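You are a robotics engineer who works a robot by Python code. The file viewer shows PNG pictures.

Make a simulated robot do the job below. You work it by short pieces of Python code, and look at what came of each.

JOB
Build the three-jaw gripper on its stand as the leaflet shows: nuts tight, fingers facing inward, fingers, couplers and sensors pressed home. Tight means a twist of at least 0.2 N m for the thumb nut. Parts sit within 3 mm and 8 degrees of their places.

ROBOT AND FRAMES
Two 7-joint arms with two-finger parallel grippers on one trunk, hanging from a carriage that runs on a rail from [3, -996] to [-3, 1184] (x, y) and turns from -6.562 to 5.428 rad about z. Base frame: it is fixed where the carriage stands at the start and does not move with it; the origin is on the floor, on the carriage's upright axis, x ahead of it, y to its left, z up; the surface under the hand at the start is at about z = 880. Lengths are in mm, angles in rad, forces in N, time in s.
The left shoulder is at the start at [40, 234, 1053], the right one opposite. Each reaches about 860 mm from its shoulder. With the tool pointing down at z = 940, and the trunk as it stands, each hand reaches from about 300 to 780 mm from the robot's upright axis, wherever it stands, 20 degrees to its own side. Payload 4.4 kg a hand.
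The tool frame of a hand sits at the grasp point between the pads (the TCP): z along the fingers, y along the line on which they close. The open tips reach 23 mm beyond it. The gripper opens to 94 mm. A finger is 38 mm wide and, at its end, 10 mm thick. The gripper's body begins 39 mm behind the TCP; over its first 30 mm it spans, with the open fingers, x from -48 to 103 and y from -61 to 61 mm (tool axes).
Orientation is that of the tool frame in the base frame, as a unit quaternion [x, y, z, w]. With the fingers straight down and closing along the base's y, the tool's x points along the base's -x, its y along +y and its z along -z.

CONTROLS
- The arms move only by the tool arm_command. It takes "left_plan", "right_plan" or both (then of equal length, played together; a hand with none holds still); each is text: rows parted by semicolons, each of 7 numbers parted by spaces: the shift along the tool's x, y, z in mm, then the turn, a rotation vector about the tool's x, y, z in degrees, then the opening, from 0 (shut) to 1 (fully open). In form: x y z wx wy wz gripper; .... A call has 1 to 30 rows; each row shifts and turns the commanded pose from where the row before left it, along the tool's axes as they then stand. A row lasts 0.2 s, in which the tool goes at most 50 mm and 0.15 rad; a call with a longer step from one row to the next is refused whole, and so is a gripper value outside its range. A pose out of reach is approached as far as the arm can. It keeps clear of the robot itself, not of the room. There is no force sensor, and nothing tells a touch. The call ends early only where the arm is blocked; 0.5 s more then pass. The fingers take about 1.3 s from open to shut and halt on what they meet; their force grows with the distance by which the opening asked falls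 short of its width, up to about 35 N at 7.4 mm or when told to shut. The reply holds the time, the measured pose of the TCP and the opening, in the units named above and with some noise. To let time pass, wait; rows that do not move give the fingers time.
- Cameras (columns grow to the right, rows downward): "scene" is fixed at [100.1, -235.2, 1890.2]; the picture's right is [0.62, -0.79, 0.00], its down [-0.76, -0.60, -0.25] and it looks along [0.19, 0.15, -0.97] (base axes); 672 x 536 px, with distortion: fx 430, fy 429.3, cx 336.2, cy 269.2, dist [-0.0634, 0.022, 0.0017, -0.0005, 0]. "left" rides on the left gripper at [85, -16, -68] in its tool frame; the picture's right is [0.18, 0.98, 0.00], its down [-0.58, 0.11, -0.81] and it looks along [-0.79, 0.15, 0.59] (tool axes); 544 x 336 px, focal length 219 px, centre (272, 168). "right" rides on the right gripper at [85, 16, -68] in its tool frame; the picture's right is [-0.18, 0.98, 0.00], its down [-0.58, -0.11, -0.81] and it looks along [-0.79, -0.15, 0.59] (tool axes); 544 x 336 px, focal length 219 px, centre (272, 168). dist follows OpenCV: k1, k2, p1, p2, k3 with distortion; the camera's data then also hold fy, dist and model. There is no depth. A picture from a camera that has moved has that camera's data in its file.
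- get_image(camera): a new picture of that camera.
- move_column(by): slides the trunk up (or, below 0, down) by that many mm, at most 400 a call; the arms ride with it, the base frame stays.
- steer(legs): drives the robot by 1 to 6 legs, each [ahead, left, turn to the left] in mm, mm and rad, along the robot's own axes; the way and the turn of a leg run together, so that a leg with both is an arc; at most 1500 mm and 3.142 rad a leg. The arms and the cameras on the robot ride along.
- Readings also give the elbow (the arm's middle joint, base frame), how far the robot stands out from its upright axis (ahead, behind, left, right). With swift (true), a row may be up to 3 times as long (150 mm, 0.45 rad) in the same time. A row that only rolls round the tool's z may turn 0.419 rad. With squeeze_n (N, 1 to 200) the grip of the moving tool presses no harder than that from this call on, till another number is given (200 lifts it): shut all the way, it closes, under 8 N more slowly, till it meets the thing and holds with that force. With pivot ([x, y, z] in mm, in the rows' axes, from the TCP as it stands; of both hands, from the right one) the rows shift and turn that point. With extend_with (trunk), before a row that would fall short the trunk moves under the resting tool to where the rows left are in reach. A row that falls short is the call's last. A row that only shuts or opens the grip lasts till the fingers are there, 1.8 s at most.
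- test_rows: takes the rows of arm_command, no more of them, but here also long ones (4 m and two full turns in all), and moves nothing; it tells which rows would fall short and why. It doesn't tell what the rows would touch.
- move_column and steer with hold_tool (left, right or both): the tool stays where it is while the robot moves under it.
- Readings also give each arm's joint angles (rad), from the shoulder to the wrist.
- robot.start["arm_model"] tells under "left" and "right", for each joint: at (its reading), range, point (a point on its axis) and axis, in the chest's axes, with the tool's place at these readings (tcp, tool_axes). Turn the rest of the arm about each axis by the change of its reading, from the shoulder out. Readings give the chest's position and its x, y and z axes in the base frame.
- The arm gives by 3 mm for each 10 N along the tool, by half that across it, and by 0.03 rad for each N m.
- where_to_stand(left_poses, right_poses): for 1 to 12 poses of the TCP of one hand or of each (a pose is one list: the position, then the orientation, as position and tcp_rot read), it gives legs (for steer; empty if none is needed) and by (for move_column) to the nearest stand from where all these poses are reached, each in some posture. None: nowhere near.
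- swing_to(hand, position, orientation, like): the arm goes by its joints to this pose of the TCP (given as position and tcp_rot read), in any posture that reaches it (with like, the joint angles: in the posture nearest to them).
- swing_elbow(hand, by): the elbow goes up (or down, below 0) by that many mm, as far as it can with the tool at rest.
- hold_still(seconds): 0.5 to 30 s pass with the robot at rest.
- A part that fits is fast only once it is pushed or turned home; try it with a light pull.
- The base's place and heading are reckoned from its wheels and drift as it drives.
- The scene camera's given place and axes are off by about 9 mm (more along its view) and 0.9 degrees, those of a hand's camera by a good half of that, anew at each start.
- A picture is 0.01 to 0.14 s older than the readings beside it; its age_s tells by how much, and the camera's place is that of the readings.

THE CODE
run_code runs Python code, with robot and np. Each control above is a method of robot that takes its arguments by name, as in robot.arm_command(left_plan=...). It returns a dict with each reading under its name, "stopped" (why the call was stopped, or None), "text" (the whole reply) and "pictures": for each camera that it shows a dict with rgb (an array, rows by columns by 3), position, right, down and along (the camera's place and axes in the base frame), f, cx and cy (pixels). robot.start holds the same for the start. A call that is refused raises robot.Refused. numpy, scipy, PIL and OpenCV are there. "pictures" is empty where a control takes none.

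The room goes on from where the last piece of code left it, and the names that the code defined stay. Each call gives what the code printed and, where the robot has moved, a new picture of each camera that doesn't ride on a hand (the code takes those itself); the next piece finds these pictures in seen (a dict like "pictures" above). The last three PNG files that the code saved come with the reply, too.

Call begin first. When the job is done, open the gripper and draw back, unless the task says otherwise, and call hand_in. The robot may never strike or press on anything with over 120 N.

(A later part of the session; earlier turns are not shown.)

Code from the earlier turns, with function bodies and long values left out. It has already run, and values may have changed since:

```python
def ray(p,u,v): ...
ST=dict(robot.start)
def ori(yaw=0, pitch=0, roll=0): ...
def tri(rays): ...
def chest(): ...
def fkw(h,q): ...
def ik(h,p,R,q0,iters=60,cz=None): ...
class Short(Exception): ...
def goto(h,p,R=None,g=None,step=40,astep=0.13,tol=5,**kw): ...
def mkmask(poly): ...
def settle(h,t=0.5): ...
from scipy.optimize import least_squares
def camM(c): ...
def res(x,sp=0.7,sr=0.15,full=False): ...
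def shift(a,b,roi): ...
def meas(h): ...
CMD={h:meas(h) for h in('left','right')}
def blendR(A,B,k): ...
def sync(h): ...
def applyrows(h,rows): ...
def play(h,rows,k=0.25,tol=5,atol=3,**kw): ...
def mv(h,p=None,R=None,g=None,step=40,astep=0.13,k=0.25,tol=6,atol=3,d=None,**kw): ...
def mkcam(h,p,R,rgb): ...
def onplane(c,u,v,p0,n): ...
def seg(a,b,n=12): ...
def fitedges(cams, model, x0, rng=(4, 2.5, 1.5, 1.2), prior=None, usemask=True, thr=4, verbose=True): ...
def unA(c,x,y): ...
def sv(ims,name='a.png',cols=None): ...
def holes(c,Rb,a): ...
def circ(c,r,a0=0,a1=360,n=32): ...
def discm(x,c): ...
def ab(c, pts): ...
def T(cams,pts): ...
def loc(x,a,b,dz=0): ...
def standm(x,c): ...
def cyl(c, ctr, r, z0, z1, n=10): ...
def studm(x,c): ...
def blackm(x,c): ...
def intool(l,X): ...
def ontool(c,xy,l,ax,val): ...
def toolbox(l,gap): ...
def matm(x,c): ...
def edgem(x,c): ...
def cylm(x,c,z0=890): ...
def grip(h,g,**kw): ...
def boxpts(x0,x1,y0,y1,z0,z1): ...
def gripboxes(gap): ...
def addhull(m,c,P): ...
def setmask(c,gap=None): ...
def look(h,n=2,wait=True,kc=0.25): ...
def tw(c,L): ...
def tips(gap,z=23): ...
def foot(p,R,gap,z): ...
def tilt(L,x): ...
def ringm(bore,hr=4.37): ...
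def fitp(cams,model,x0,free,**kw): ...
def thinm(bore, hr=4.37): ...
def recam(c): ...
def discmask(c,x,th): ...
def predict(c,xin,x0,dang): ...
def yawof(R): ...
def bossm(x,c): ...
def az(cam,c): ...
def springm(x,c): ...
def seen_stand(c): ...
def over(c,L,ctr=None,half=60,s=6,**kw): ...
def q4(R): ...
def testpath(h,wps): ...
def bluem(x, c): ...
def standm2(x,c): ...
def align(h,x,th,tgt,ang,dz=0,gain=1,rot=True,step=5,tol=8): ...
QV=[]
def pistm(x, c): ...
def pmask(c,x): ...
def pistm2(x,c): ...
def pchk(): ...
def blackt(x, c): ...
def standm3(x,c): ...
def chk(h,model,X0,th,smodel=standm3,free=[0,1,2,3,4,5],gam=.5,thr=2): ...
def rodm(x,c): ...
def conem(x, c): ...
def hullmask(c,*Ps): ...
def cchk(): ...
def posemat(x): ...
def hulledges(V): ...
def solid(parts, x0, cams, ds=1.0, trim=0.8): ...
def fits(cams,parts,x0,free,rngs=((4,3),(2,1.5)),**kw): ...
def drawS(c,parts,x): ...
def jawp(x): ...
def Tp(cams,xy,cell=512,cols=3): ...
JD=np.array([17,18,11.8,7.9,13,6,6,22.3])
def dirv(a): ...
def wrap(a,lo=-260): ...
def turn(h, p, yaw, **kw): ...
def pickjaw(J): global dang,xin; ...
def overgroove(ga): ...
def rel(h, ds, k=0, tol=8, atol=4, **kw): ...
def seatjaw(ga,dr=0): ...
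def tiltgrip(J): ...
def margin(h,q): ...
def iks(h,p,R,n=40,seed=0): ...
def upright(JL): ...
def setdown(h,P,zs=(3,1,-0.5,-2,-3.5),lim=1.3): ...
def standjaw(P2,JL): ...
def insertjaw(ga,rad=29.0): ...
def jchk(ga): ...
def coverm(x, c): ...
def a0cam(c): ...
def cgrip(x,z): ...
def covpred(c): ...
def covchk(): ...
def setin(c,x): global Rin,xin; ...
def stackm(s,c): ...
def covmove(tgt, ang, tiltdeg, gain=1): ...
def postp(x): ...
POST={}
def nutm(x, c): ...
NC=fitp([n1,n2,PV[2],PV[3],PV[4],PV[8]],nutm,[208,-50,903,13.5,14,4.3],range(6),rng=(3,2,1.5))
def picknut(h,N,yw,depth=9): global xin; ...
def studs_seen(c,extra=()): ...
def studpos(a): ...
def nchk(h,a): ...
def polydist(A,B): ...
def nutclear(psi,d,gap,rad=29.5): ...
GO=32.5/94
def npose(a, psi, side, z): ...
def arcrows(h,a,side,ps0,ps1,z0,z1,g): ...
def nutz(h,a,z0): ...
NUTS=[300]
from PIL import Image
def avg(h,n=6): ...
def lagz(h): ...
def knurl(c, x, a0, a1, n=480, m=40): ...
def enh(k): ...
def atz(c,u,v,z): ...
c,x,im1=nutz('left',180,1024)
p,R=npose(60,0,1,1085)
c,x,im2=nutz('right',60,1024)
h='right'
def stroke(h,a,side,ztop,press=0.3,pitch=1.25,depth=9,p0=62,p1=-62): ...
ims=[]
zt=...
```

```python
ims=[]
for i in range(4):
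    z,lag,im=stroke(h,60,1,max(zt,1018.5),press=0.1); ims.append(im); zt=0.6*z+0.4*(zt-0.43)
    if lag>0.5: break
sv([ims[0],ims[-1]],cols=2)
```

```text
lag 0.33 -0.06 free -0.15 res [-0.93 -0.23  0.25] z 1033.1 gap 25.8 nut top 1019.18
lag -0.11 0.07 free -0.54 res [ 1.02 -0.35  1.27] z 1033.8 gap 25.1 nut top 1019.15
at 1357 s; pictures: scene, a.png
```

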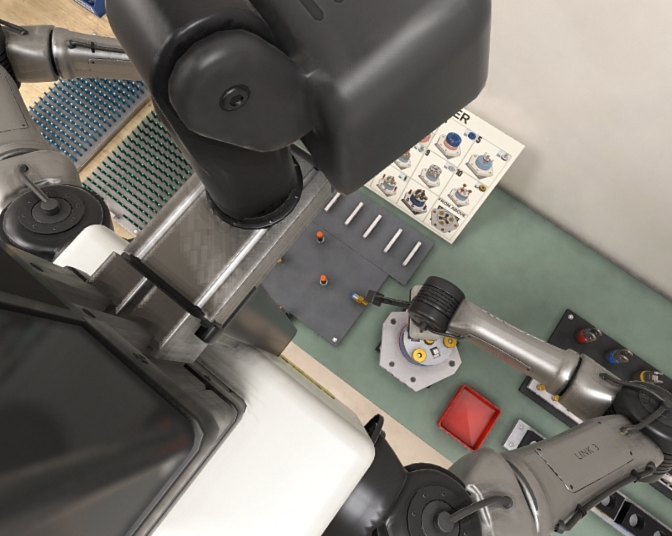

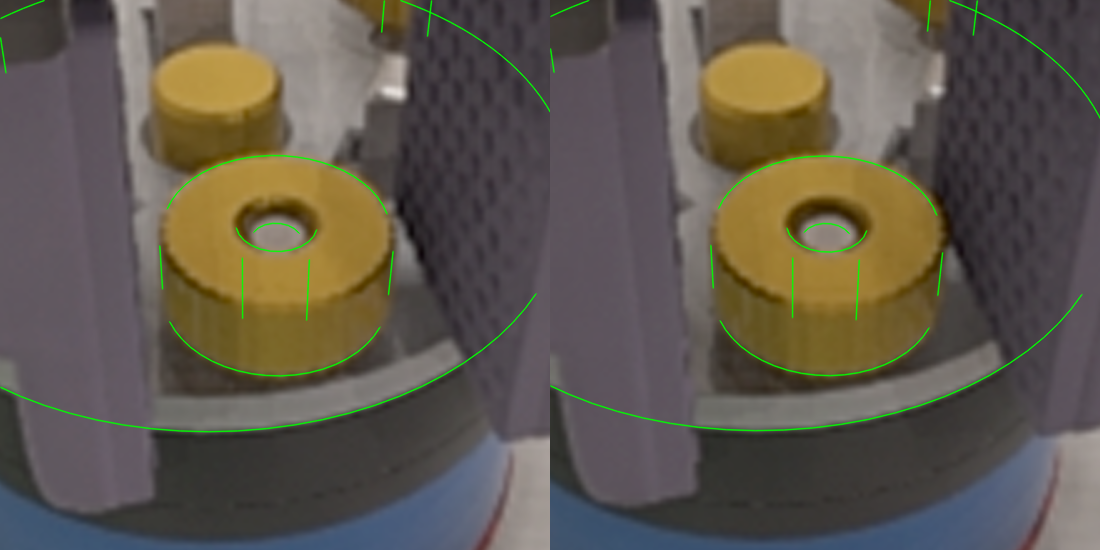

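```python
def twisttest(h,a,side,zt,n=7,frm=62,ps=15):
    z=zt-9+23
    play(h,arcrows(h,a,side,frm,ps,z,z,GO),k=0.2)
    grip(h,0,squeeze_n=200); CS=[]
    for i in range(n):
        if i: play(h,arcrows(h,a,side,ps,ps-3,z,z,0),k=0,tol=8); ps-=3
        l=lagz(h); c=look(h,3); x=fitp([c],nutm,np.r_[studpos(a)[:2],zt,NC[3:]],[0,1],rng=(3,2,1.5),verbose=False)
        CS.append((c,x)); print(ps,'%.2f %.2f'%(l.mean(),lagz(h).mean()),x[:2])
    grip(h,GO); print('free %.2f'%lagz(h).mean())
    a0=az(*CS[n//2]); sv([np.hstack([knurl(c,x,a0-60,a0+60),enh(knurl(c,x,a0-60,a0+60))]) for c,x in CS],cols=1)
    return ps
ps=twisttest(h,60,1,1018.9)
```

```text
15 -0.25 -0.25 [ 307.16 -299.23]
12 0.95 0.62 [ 307.04 -299.07]
9 0.61 0.45 [ 307.16 -299.89]
6 0.30 0.18 [ 307.24 -299.59]
3 0.52 0.43 [ 307.18 -299.06]
0 0.42 0.22 [ 306.86 -299.69]
-3 0.34 0.35 [ 306.89 -299.78]
free -0.26
at 1368 s; pictures: scene, a.png
```

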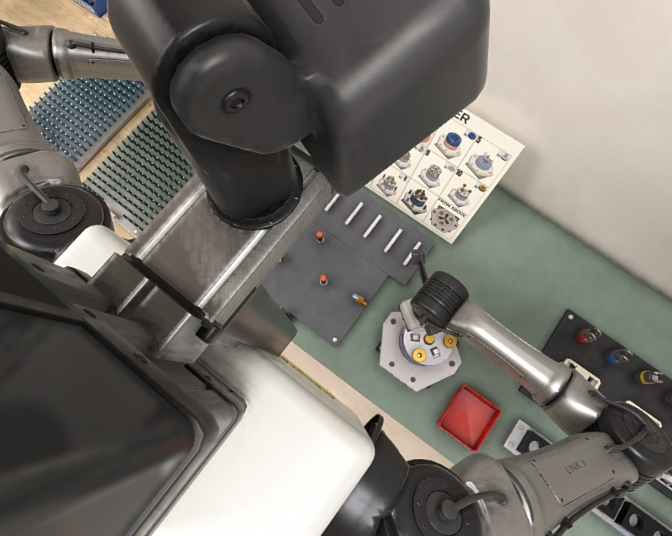

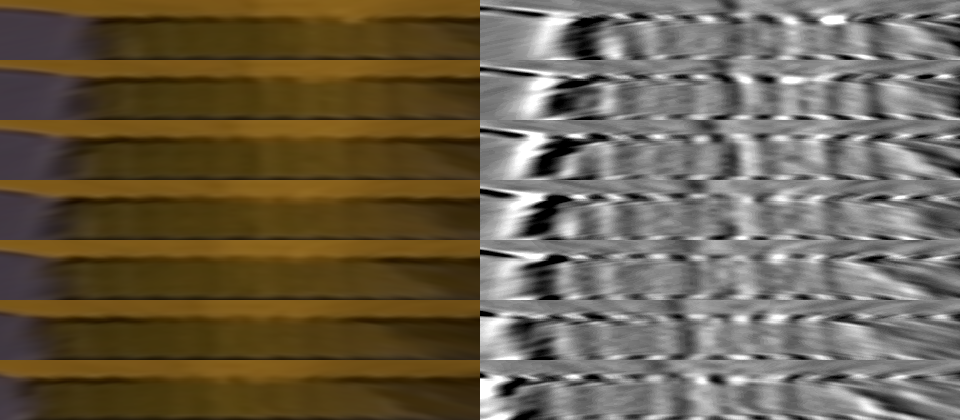

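```python
mv(h,d=[0,0,25],k=0.4,step=10); mv(h,d=[0,0,25])
p,R=npose(180,0,1,1085); print(p,yawof(R))
print(testpath('right',[(p,ori(-60)),(p,R),npose(180,0,1,1036),npose(180,62,1,1036),npose(180,62,1,1031),npose(180,0,1,1036),npose(180,-62,1,1031)]))
turn('right',p,0.2); mv('right',*npose(180,0,1,1058),g=GO,step=15); c,x,im2=nutz('right',180,1024); print(x,c['tcp']-CMD['right'][0]); print(ST['right_elbow'])
sv([im2])
```

```text
[ 235.55 -335.51 1085.  ] 0.20000000000004547
every row is in reach
[ 245.74 -334.81 1023.95   13.37   10.85    4.62] [0.05 0.52 0.64]
[279.3, -638.6, 1338.6]
at 1375 s; pictures: scene, a.png
```

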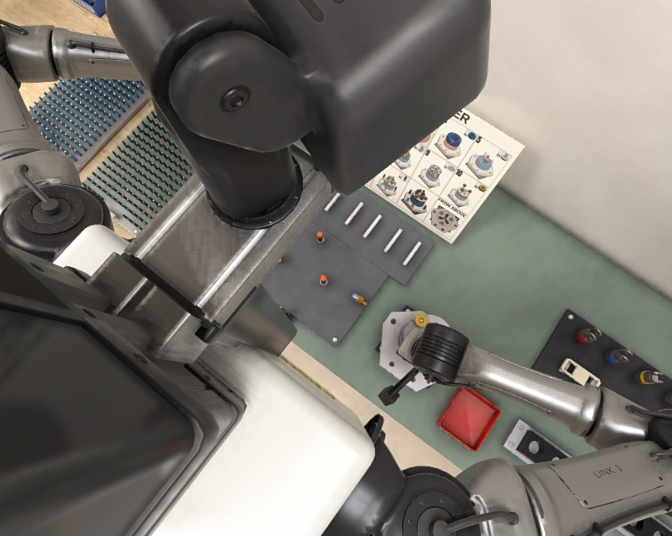

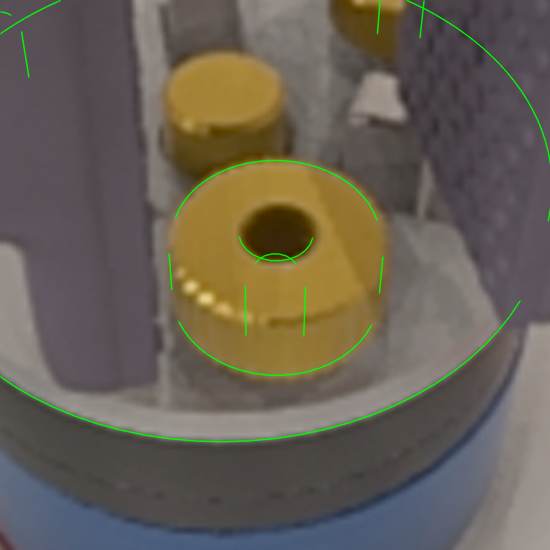

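```python
print([round(min(nutclear(ps,d,32.5,rad) for ps in range(-62,63,4)),1) for rad in (27.6,29.5) for d in (10,11,12)])
print(mv(h,*npose(180,0,1,1048),k=0.3,step=6)); print(mv(h,*npose(180,0,1,1038),k=0.3,step=5))
print(play(h,arcrows(h,180,1,0,58,1038,1038,GO),k=0.25))
zt=1024.0; ims=[]
for i in range(5):
    z,lag,im=stroke(h,180,1,zt,press=0.9 if i<2 else 0.3,p0=58); ims.append(im); zt=0.6*z+0.4*(zt-0.42)
sv([ims[0],ims[-1]],cols=2)
```

```text
[np.float64(1.8), np.float64(2.2), np.float64(2.4), np.float64(2.0), np.float64(2.3), np.float64(2.6)]
[0.18 0.02 0.75]
[-0.03 -0.05  0.59]
[ 0.84  0.63 -0.99]
lag -0.18 -0.10 free -0.24 res [-0.27 -0.89  1.72] z 1038.4 gap 25.8 nut top 1023.44
lag 0.03 -0.21 free 0.01 res [-0.78 -1.28  2.2 ] z 1038.4 gap 25.7 nut top 1023.08
lag -0.33 -0.29 free -0.32 res [-0.32 -0.57  1.05] z 1037.4 gap 25.7 nut top 1022.61
lag -0.31 -0.20 free -0.21 res [0.16 0.13 0.06] z 1036.0 gap 26.0 nut top 1022.02
lag -0.42 -0.32 free -0.35 res [-0.29 -0.94  0.08] z 1035.5 gap 25.5 nut top 1021.75
at 1431 s; pictures: scene, a.png
```

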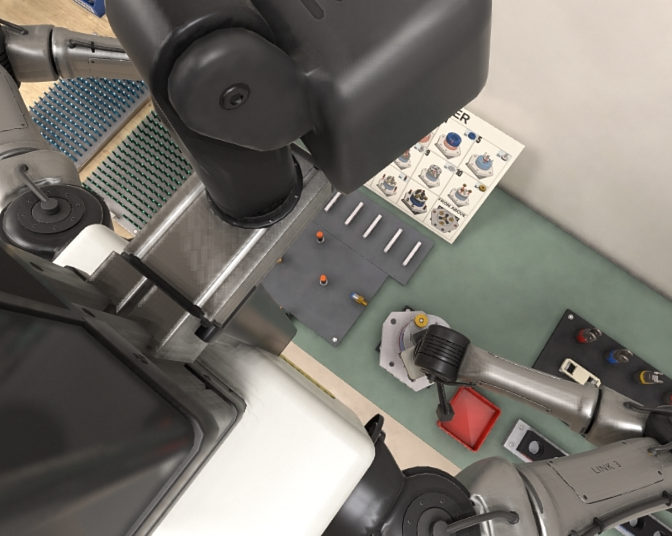

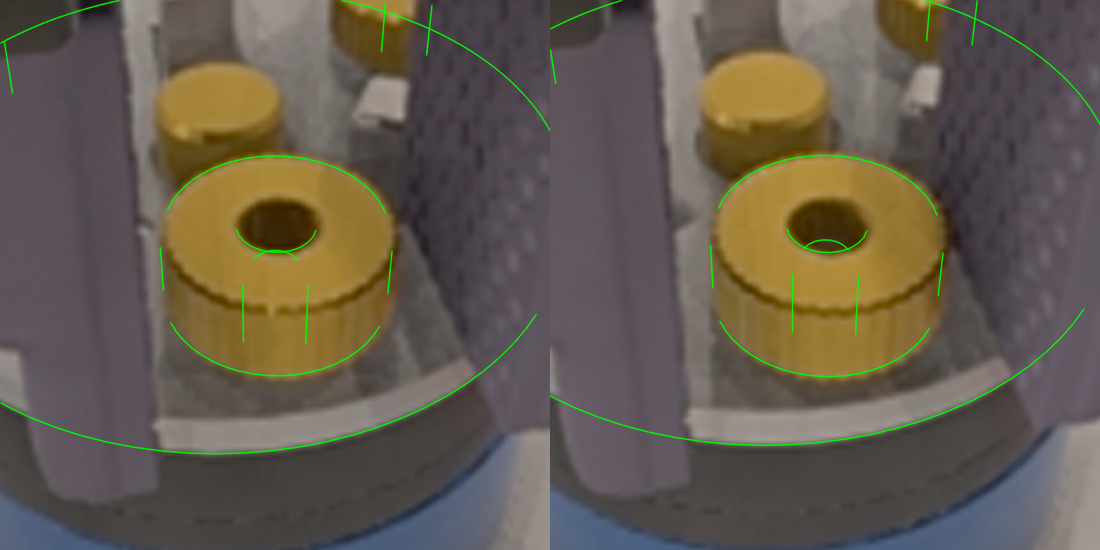

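```python
ims=[]
for i in range(8):
    z,lag,im=stroke(h,180,1,max(zt,1018.7),press=0.2,p0=58); ims.append(im); zt=0.6*z+0.4*(zt-0.42)
    if lag>0.55 and z<1019.6: break
sv([ims[0],ims[-1]],cols=2)
```

```text
lag 0.05 0.01 free -0.13 res [ 0.52 -1.56  0.71] z 1035.8 gap 25.8 nut top 1021.22
lag 0.16 -0.03 free -0.04 res [-0.32 -0.84 -0.56] z 1034.1 gap 25.4 nut top 1020.76
lag -0.12 -0.25 free -0.26 res [ 0.55 -0.78  1.28] z 1035.4 gap 25.5 nut top 1020.30
lag -0.14 -0.09 free -0.16 res [-1.19 -0.12  0.8 ] z 1034.5 gap 25.8 nut top 1019.94
lag -0.23 -0.38 free 0.05 res [ 0.08 -1.09 -0.31] z 1033.0 gap 25.4 nut top 1019.19
lag -0.25 -0.15 free -0.18 res [ 0.04 -0.45  1.3 ] z 1034.0 gap 25.7 nut top 1019.17
lag -0.06 -0.19 free -0.30 res [ 0.53 -0.42  2.09] z 1034.5 gap 25.5 nut top 1018.84
lag 0.41 0.67 free -0.05 res [-0.54 -0.86  0.29] z 1032.4 gap 25.5 nut top 1018.59
at 1514 s; pictures: scene, a.png
```

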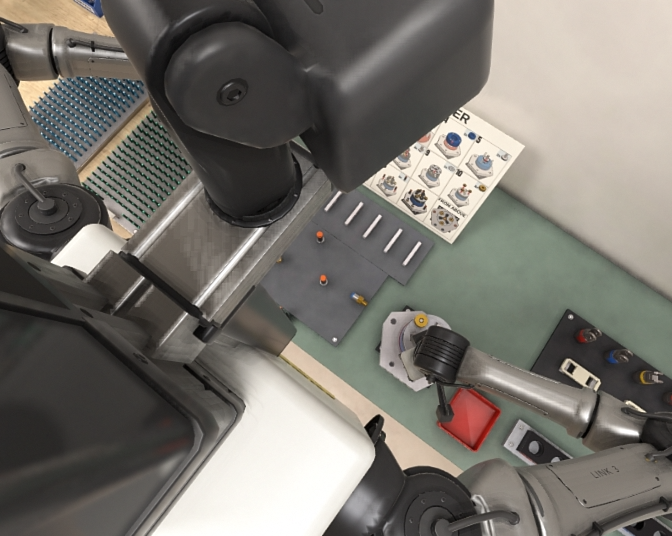

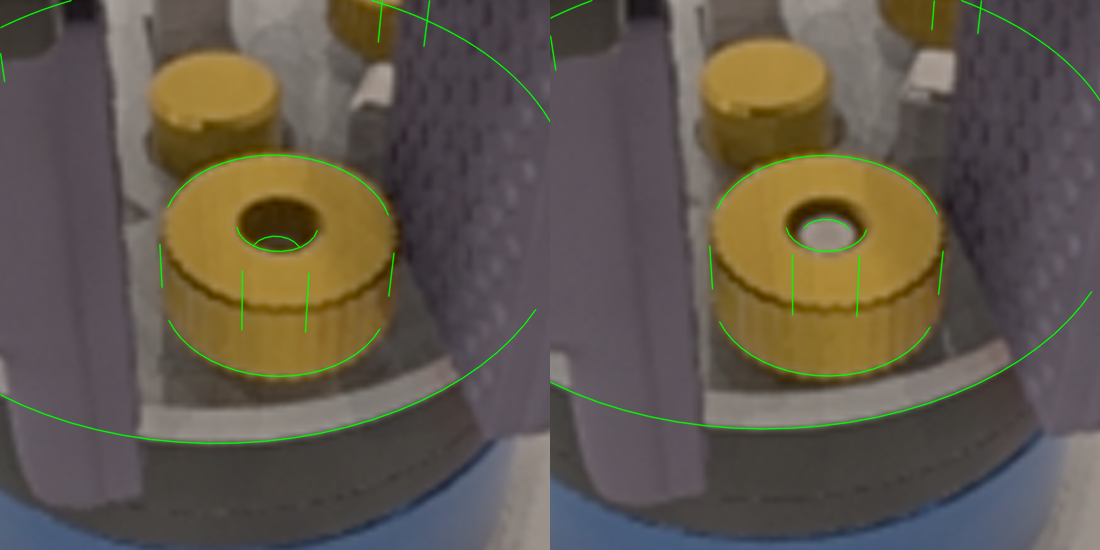

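```python
ps=twisttest(h,180,1,1018.7,n=8,frm=58); print(ST['chest position'])
```

```text
15 -0.28 -0.28 [ 245.08 -335.28]
12 0.46 0.35 [ 245.38 -335.42]
9 0.08 0.06 [ 245.06 -335.46]
6 0.13 0.07 [ 244.48 -335.33]
3 0.37 0.29 [ 244.57 -335.74]
0 0.79 0.59 [ 244.94 -335.69]
-3 0.75 0.42 [ 244.35 -335.14]
-6 0.62 0.23 [ 245.33 -335.63]
free 0.13
[1.2, -136.7, 1449.8]
at 1525 s; pictures: scene, a.png
```

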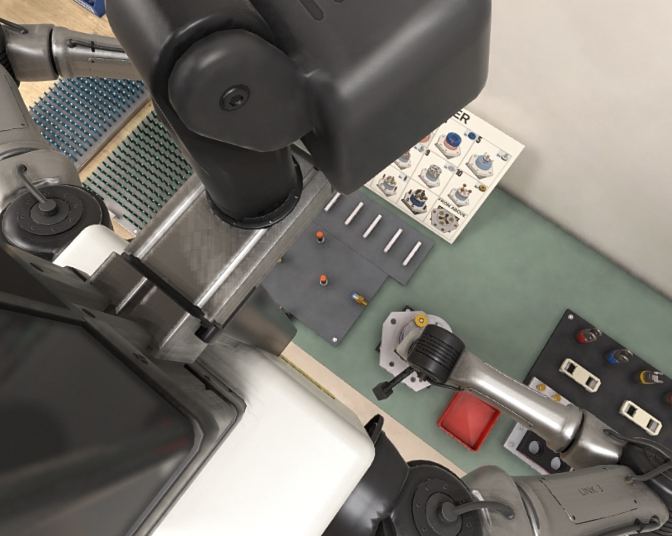

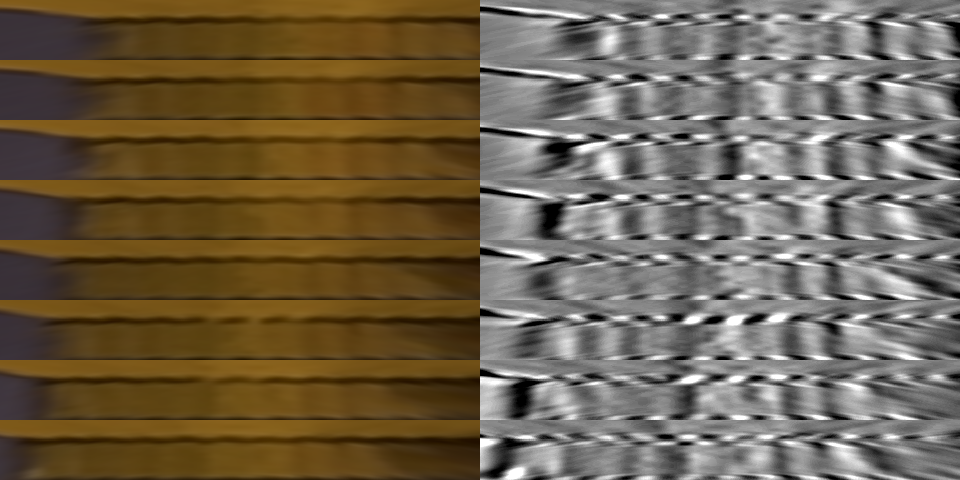

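```python
z=1018.7-9+23
grip(h,0,squeeze_n=200); l0=lagz(h).mean(); play(h,arcrows(h,180,1,ps,ps-4,z,z,0),k=0,tol=8); print(l0,lagz(h).mean()); grip(h,GO); print(lagz(h).mean())
mv(h,d=[0,0,25],k=0.4,step=10); mv(h,d=[0,0,30],g=0.7)
F3=np.array([150,-47,915.])
def viewpose(P,yaw,pitch,dist,off=(0,0)):
    # tool pose so that P lies 'dist' from the camera, in the upper middle of its picture
    R=ori(yaw,pitch); 
    d=np.array([-0.42,-0.08 ,0.9]); d/=np.linalg.norm(d)
    pt=np.array([85,16,-68.])+d*dist
    return np.array(P)-R@pt,R
for yw in (-45,-90,-135,-180): 
    p,R=viewpose(F3,yw,0,160); print(yw,p,testpath(h,[([260,-200,1090],ori(yw/2)),(p,R)]))
```

```text
0.1326120658960754 0.6923925016241186
0.09807919472989537
-45 [160.18 -61.64 991.52] every row is in reach
-90 [146.85 -64.56 991.52] every row is in reach
-135 [135.36 -57.18 991.52] every row is in reach
-180 [132.44 -43.85 991.52] every row is in reach
at 1528 s; pictures: scene
```

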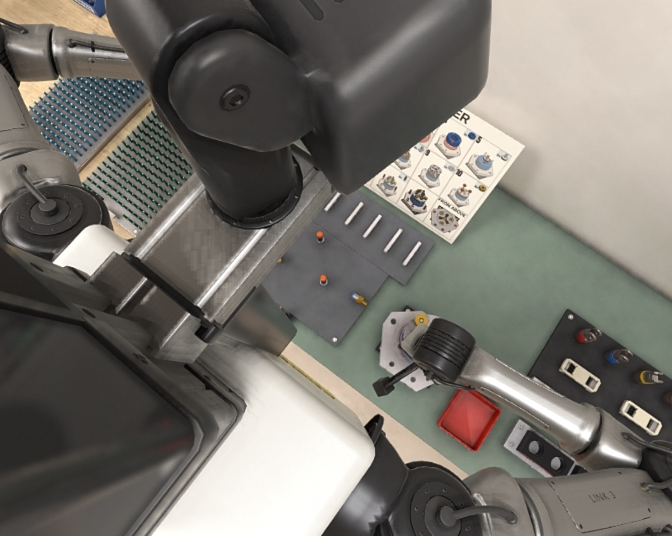

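```python
turn(h,[240,-190,1090],-20); print(ST['right_elbow'])
FV=[]
for yw in (0,-60,-120,-180):
    p,R=viewpose(F3,yw,0,155); turn(h,p,yw); FV.append(look(h,3)); print(ST['right_elbow'])
sv([over(c,[],ctr=F3-[0,0,5],half=55,s=6,gam=0.6) for c in FV],cols=2)
```

```text
[321.3, -505.2, 1239.3]
[301.5, -347.5, 1177.7]
[258.8, -375.2, 1146.3]
[261.7, -367.2, 1146.9]
[255.2, -346.9, 1143.8]
at 1540 s; pictures: scene, a.png
```

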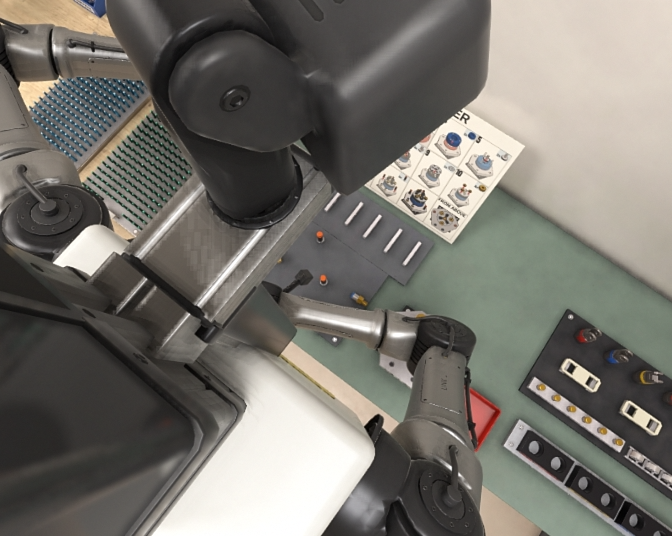

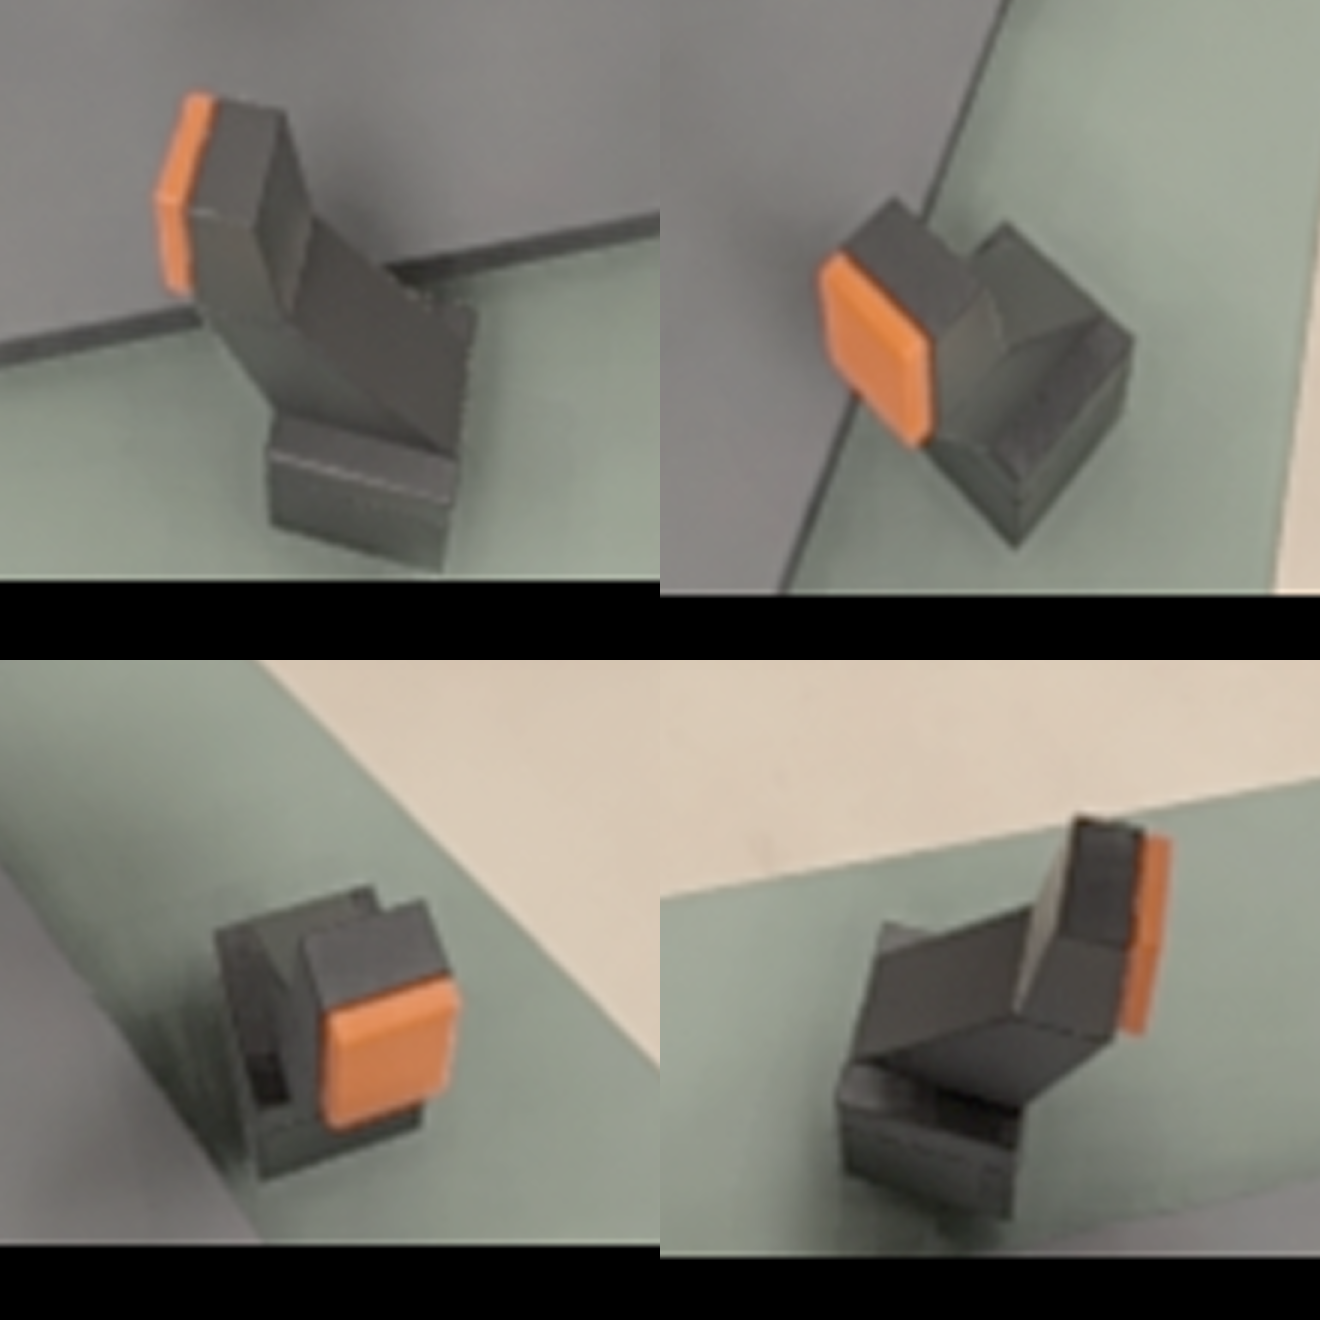

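```python
turn(h,[260,-200,1090],-120); turn(h,[420,-480,1140],-60); print(ST['right_elbow'])
print(JD,POST)
```

```text
[226.0, -697.9, 1454.5]
[17.  18.  11.8  7.9 13.   6.   6.  22.3] {0: array([ 316.83, -335.12,  996.98,    0.57,    0.  ,    0.  ,   17.  ,   18.  ,   11.8 ,    7.9 ,   13.  ,    6.  ,    6.  ,   22.3 ]), 120: array([ 272.43, -309.68,  995.9 ,  120.16,    0.  ,    0.  ,   17.  ,   18.  ,   11.8 ,    7.9 ,   13.  ,    6.  ,    6.  ,   22.3 ]), 240: array([ 273.96, -359.79,  995.19,  237.24,    0.  ,    0.  ,   17.  ,   18.  ,   11.8 ,    7.9 ,   13.  ,    6.  ,    6.  ,   22.3 ])}
at 1544 s; pictures: scene
```

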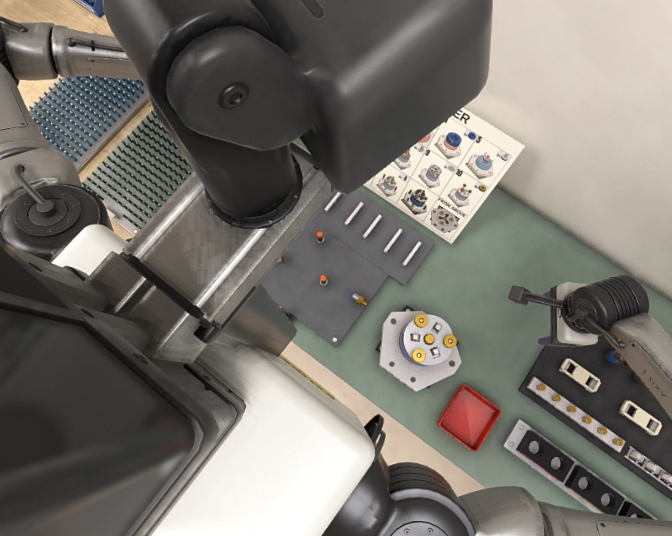

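```python
def unc(c,u,v):
    A=c['A']; return np.linalg.solve(A[:,:2],np.array([u,v])-A[:,2])
def TT(*obs): return tri([ray(FV[i],*unc(FV[i],u%660,v%660)) for i,u,v in obs])
for nm,o in dict(b_top_mp=[(0,268,455),(1,1020,487)],b_bot_mp=[(0,270,525),(1,1016,549)],b_top_mm=[(0,452,505),(1,1134,340),(2,372,885),(3,885,920)],b_top_pm=[(0,477,310),(1,1005,222),(2,214,932),(3,836,1105)],b_top_pp=[(2,255,1108),(3,1020,1148)],b_bot_pp=[(2,262,1182),(3,1012,1220)],
  t_mp=[(0,187,212),(1,930,335),(2,450,975),(3,1143,825)],t_mm=[(0,250,228),(1,985,280),(2,422,900),(3,1075,815)],t_pp=[(0,217,95),(1,840,250),(2,325,1010),(3,1132,945)],t_pm=[(0,282,110),(1,895,198),(2,303,937),(3,1060,935)],
  knee_m=[(0,290,322),(1,1003,355)],knee_p=[(0,315,218),(3,1015,1010)],kneein_p=[(3,1113,1040),(2,322,1120)],foot_m=[(0,455,455),(1,1100,315)],footin=[(0,275,415),(1,975,450)]).items():
    print(nm,TT(*o))
```

```text
b_top_mp (array([144.06, -38.95, 897.27]), [0.4375694153408363, 0.437569415340822])
b_bot_mp (array([143.91, -39.02, 878.82]), [0.17266426075913605, 0.1726642607590467])
b_top_mm (array([135.51, -56.15, 899.84]), [0.5450665867138401, 0.4719118551818795, 0.5482227339013664, 0.13457436590425942])
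b_top_pm (array([153.37, -64.28, 899.31]), [0.6787178568144924, 0.3431857034571805, 0.7776655217619286, 0.3331119996323141])
b_top_pp (array([161.19, -46.26, 900.42]), [0.3641084696369949, 0.3641084696369457])
b_bot_pp (array([160.54, -46.31, 878.58]), [0.4316507164452608, 0.4316507164453099])
t_mp (array([150.48, -32.91, 938.04]), [0.5707186920969604, 0.5890966580067978, 0.6288692442553961, 0.06430841853809678])
t_mm (array([147.86, -38.75, 937.91]), [0.07846676098282802, 0.2972687022665038, 0.5706105130035304, 0.32546011706737765])
t_pp (array([160.83, -37.24, 938.39]), [0.5360942218784004, 0.4804973002634491, 0.6037152084194356, 0.22928119290582613])
t_pm (array([158.29, -43.22, 937.93]), [0.5497637761801276, 0.1251148622209107, 0.7623341366634364, 0.5127554733610347])
knee_m (array([147.38, -42.01, 918.47]), [0.5382758149530952, 0.5382758149530866])
knee_p (array([156.71, -46.46, 920.29]), [0.24699019089335916, 0.2469901908933313])
kneein_p (array([160.03, -36.91, 916.71]), [0.30643179421048644, 0.3064317942105434])
foot_m (array([140.42, -58.44, 897.52]), [0.32925450081045615, 0.32925450081049146])
footin (array([149.37, -41.03, 894.49]), [0.330345477605937, 0.33034547760593963])
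at 1544 s; pictures: none, as the robot has not moved
```

```python
def box(u0,u1,hw,z0,z1): return np.array([[u,v,w] for u in(u0,u1) for v in(-hw,hw) for w in(z0,z1)],float)
def fing(x):
    hu,hv,H,hw,zk,u1,u2,Ht,f0,f1,pt,pz0,pz1=x[6:19]
    arm=np.array([[u,v,w] for v in(-hw,hw) for u,w in[(f0,H-.3),(f1,H-.3),(u2,zk),(u1,zk)]])
    return [box(-hu,hu,hv,0,H),arm,box(u2,u1,hw,zk-.3,Ht),box(u2-pt,u2+.3,hw,pz0,pz1)]
x0=np.r_[148.5,-51.4,880.5,245,0,0,9.7,9.7,19,5.8,38.5,-11.3,-17.9,57.5,9.3,-9.3,2.5,39,57]
x=fits(FV,fing,x0,[0,1,2,3],rngs=((3,2),))
x=fits(FV,fing,x,[0,1,2,3]+list(range(6,19)),rngs=((2,1.5),(1.5,1.2)),thr=2.5)
F3=x.copy()
sv([over(c,drawS(c,fing,x),ctr=x[:3]+[0,0,30],half=50,s=7,gam=0.55) for c in FV],cols=2)
```

```text
fit [148.47 -51.5  880.44 246.45   0.     0.     9.7    9.7   19.     5.8   38.5  -11.3  -17.9   57.5    9.3   -9.3    2.5   39.    57.  ]
fit [148.49 -51.64 879.61 246.34   0.     0.     9.85   9.58  19.39   5.74  42.08 -11.32 -18.38  57.98  11.56  -9.61   2.18  40.52  57.7 ]
at 1544 s; pictures: a.png
```

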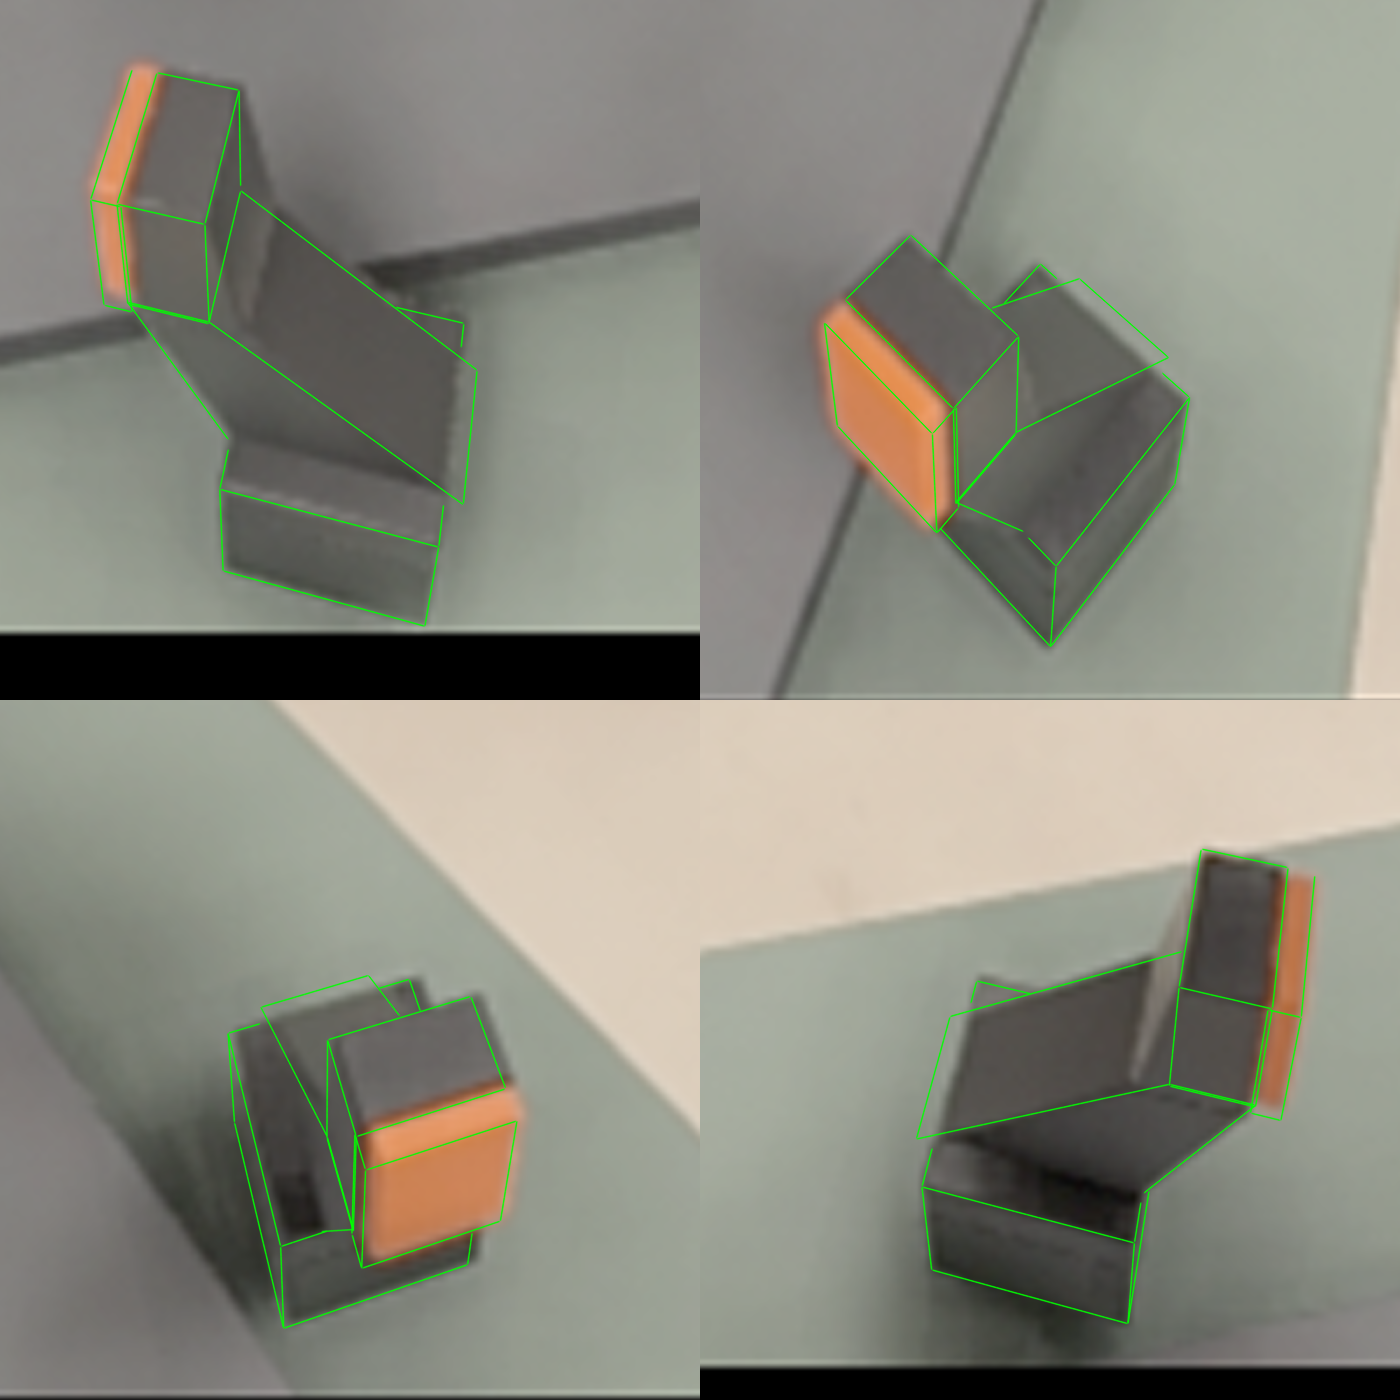

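```python
def fing(x):
    hu,hv,H,hw,zk,u1,u2,Ht,f0,f1,pt,pz0,pz1,uk=x[6:20]
    arm=np.array([[u,v,w] for v in(-hw,hw) for u,w in[(f0,H-.3),(f1,H-.3),(u2,zk),(uk,zk)]])
    tip=np.array([[u,v,w] for v in(-hw,hw) for u,w in[(uk,zk-.05),(u2,zk-.05),(u2,Ht),(u1,Ht)]])
    return [box(-hu,hu,hv,0,H),arm,tip,box(u2-pt,u2+.3,hw,pz0,pz1)]
x0=np.r_[F3,-8]; x0[10]=39.5; x0[14]=9.6
x=fits(FV,fing,x0,[0,1,2,3]+list(range(6,20)),rngs=((2,1.5),(1.5,1.2)),thr=2.5)
F3=x.copy(); FD=x[6:].copy()
sv([over(c,drawS(c,fing,x),ctr=x[:3]+[0,0,30],half=50,s=6,gam=0.55) for c in FV],cols=2)
# the other two fingers in the old left views
print(len(QV),[ (c['tcp'].round(0),round(yawof(c['R']))) for c in QV])
Image.fromarray(np.vstack([np.hstack([over(c,[],ctr=P,half=45,s=4,gam=0.55) for c in QV]) for P in ([345,200,915],[335,95,915])])).save('b.png')
```

```text
fit [148.44 -51.58 879.79 245.93   0.     0.     9.85   9.6   19.48   5.59  40.32 -11.35 -18.36  57.72   9.85  -9.56   2.21  40.47  57.51  -8.08]
6 [(array([234., 152., 999.]), 0), (array([245., 169., 999.]), -70), (array([ 235.,  129., 1000.]), 70), (array([ 320.,  139., 1004.]), 0), (array([ 330.,  120., 1004.]), 80), (array([ 339.,  159., 1006.]), -60)]
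at 1544 s; pictures: a.png
```

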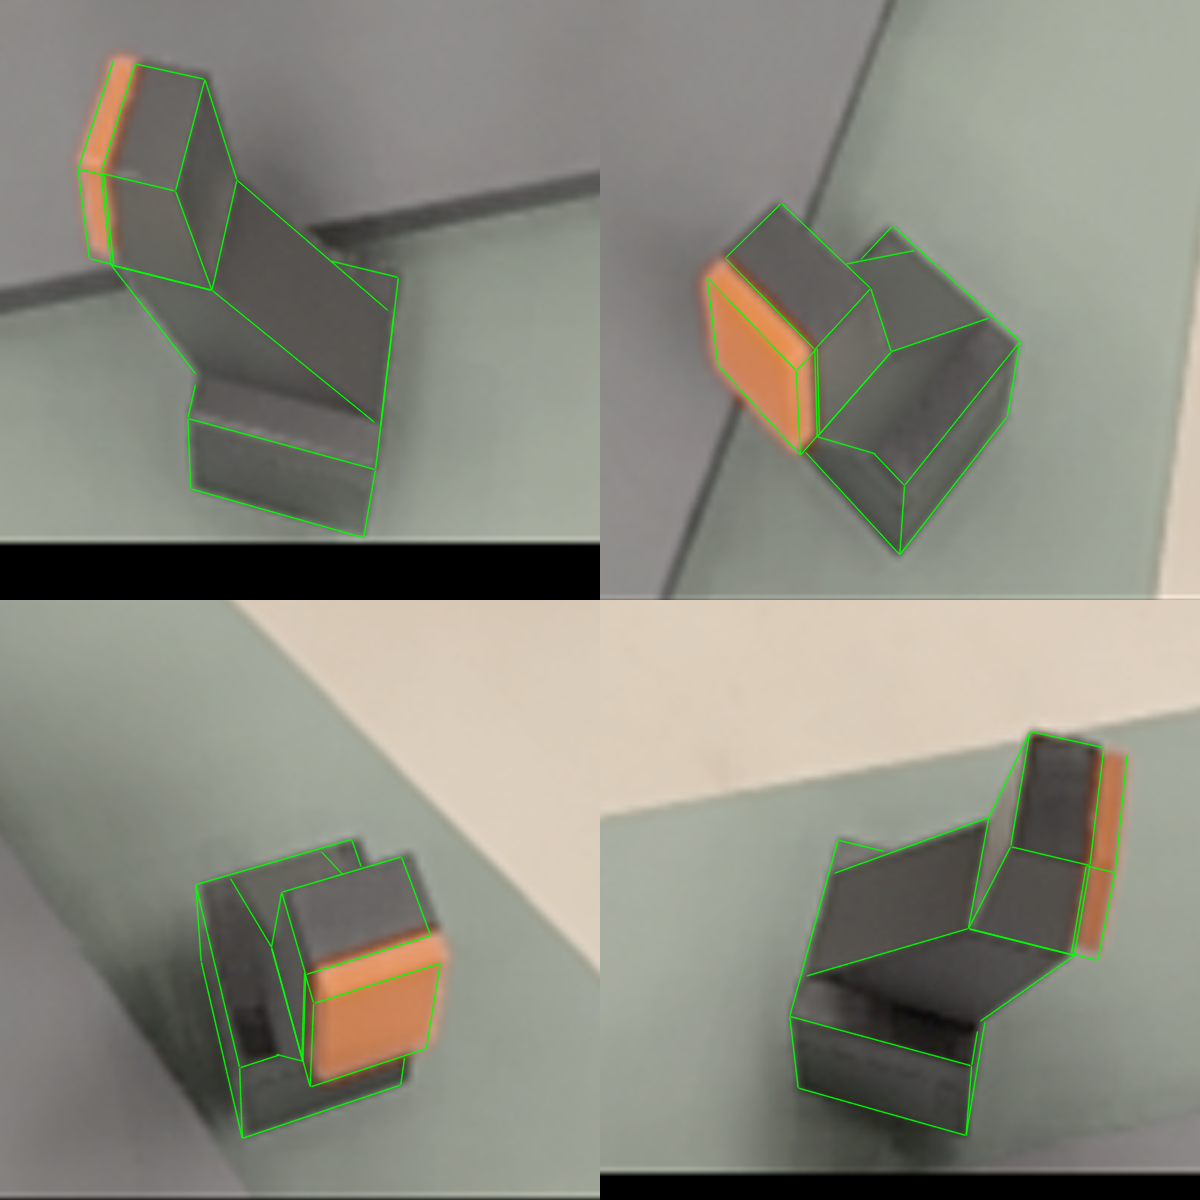

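```python
def ffit(cams,x0,free,rngs=((3,2),(1.5,1.2)),**kw): return fits(cams,fing,x0,free,rngs=rngs,thr=2.5,verbose=False,**kw)
def fov(c,x,L=[],half=45,s=6,dz=25): return over(c,drawS(c,fing,x)+L,ctr=x[:3]+[0,0,dz],half=half,s=s,gam=0.55)
def fhover(h,X,yw):
    turn(h,[X[0],X[1],X[2]+125],yw,g=0.33); c1=look(h)
    mv(h,[X[0],X[1],X[2]+92],step=15); c2=look(h)
    x=ffit([c1,c2],X,[0,1,3]); print(x[:4],c2['tcp']-CMD[h][0]); return x,[fov(c1,x),fov(c2,x)]
sync('left')
print(testpath('left',[([260,50,1050],ori(40)),([148,-52,1005],ori(66)),([148,-52,923],ori(66)),([148,-52,1005],ori(66)),([345,-120,1010],ori(20)),([345,-120,930],ori(20))]))
mv('left',[260,50,1050],ori(40))
F3[2]=880.2
x,ims=fhover('left',F3,66); sv(ims); print(ST['left_elbow'])
```

```text
every row is in reach
[147.81 -50.25 880.2  246.74] [-1.26  0.5  -0.83]
[153.2, 278.8, 1140.2]
at 1550 s; pictures: scene, a.png
```

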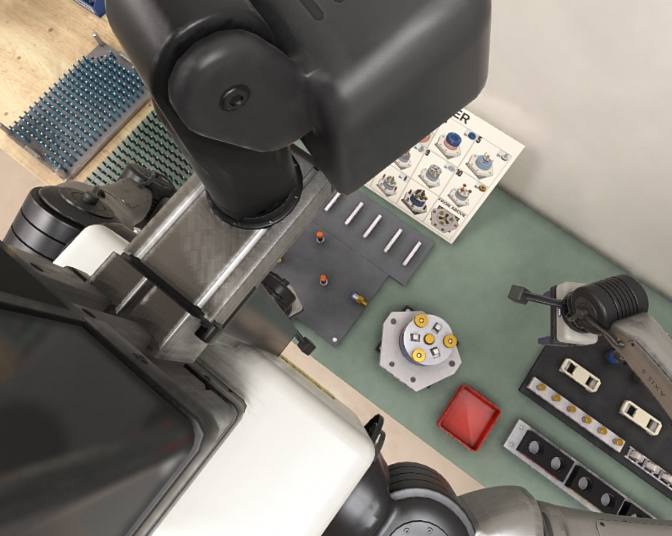

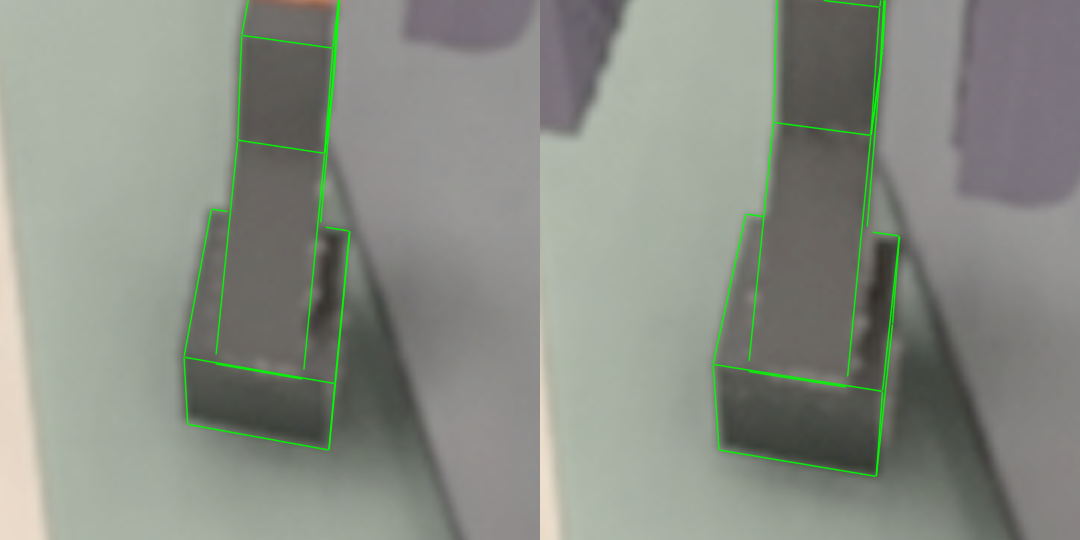

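```python
def inhand(c,x):
    R=c['R'].T@posemat(x); return intool(c,x[:3]),R
def fromhand(c,IH,x):
    y=x.copy(); y[:3]=c['tcp']+c['R']@IH[0]; R=c['R']@IH[1]
    s=least_squares(lambda a:(posemat(np.r_[0,0,0,a])-R).ravel(),[np.degrees(np.arctan2(R[1,0],R[0,0])),0,0]); y[3:6]=s.x; return y
def fpick(h,x,yw,above=2,sq=20):
    global IH
    z=x[2]+19.5+23+above
    turn(h,[x[0],x[1],z+22],yw,step=10); 
    c=look(h); x=ffit([c],x,[0,1]); e=x[:2]-c['tcp'][:2]; print('e',e)
    mv(h,d=[e[0]*.7,e[1]*.7,z-CMD[h][0][2]-0.5*(c['tcp'][2]-CMD[h][0][2])],k=0,step=6)
    c=look(h); x=ffit([c],x,[0,1]); e=x[:2]-c['tcp'][:2]; print('e',e,'z',c['tcp'][2]-z,ST[h+'_elbow'])
    if np.linalg.norm(e)>0.9:
        mv(h,d=[e[0]*.7,e[1]*.7,0],k=0); c=look(h); x=ffit([c],x,[0,1]); print('e',x[:2]-c['tcp'][:2])
    im0=fov(c,x); IH=inhand(c,x); IH[0][1]=0
    grip(h,0.19); print('gap',grip(h,0,squeeze_n=sq)); mv(h,d=[0,0,20],k=0,step=6); c=look(h)
    x=ffit([c],fromhand(c,IH,x),[0,1]); IH=inhand(c,x); print('in hand',IH[0],x[3:6],c['gap'])
    return x,[im0,fov(c,x)]
x,ims=fpick('left',x,66.3); sv(ims)
```

```text
e [ 0.69 -1.24]
e [-0.34  0.8 ] z -0.6178800923360086 [131.5, 271.1, 1130.5]
gap 11.9
in hand [-1.02  0.42 43.88] [-113.28   -0.      0.03] 11.8
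at 1557 s; pictures: scene, a.png
```

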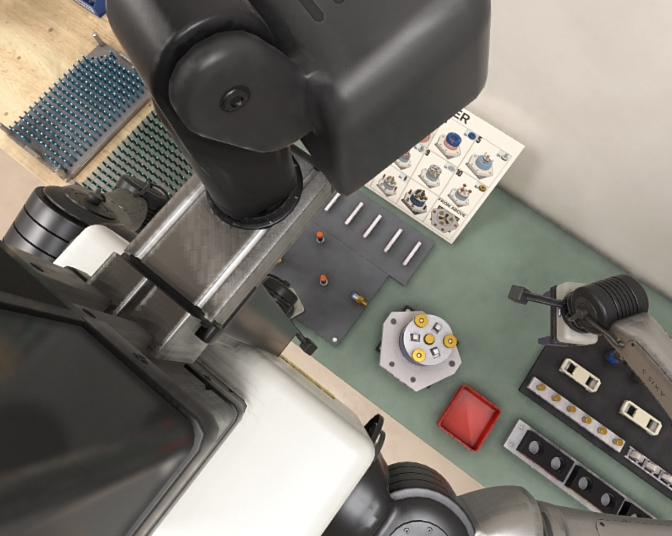

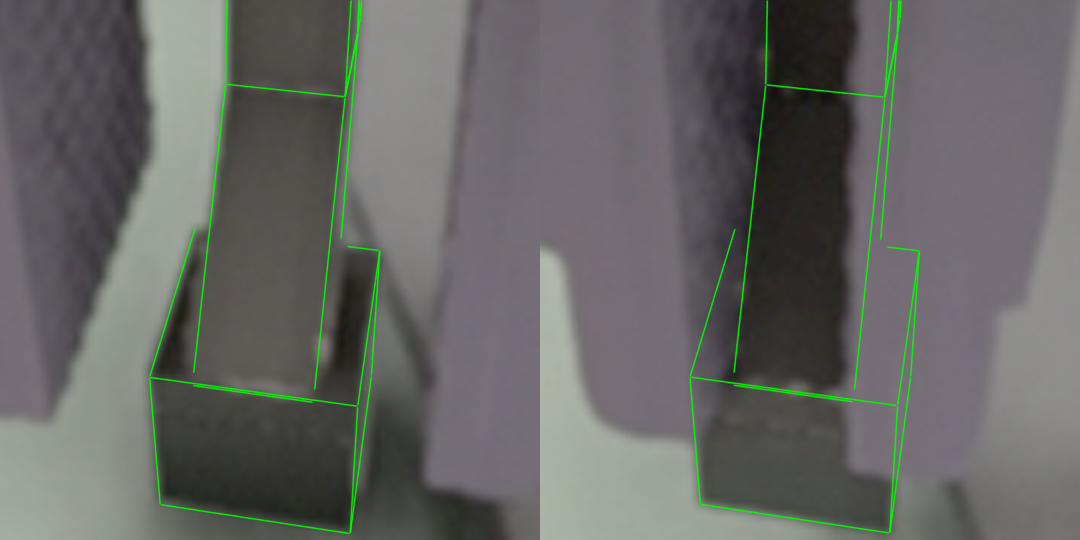

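```python
mv('left',d=[0,0,70],step=20); mv('left',[240,-110,1020],ori(35)); mv('left',[345,-120,1015],ori(10)); mv('left',[345,-120,960],step=15)
c=look('left'); print(ST['left_elbow']); x=fromhand(c,IH,x)
B=np.r_[345,-120,888.5]
Image.fromarray(over(c,drawS(c,fing,x)+[circ(B,14),circ(B,35)],ctr=[272,168],half=(272,168),s=2)).save('a.png')
```

```text
[285.7, 197.0, 1180.5]
at 1562 s; pictures: scene, a.png
```

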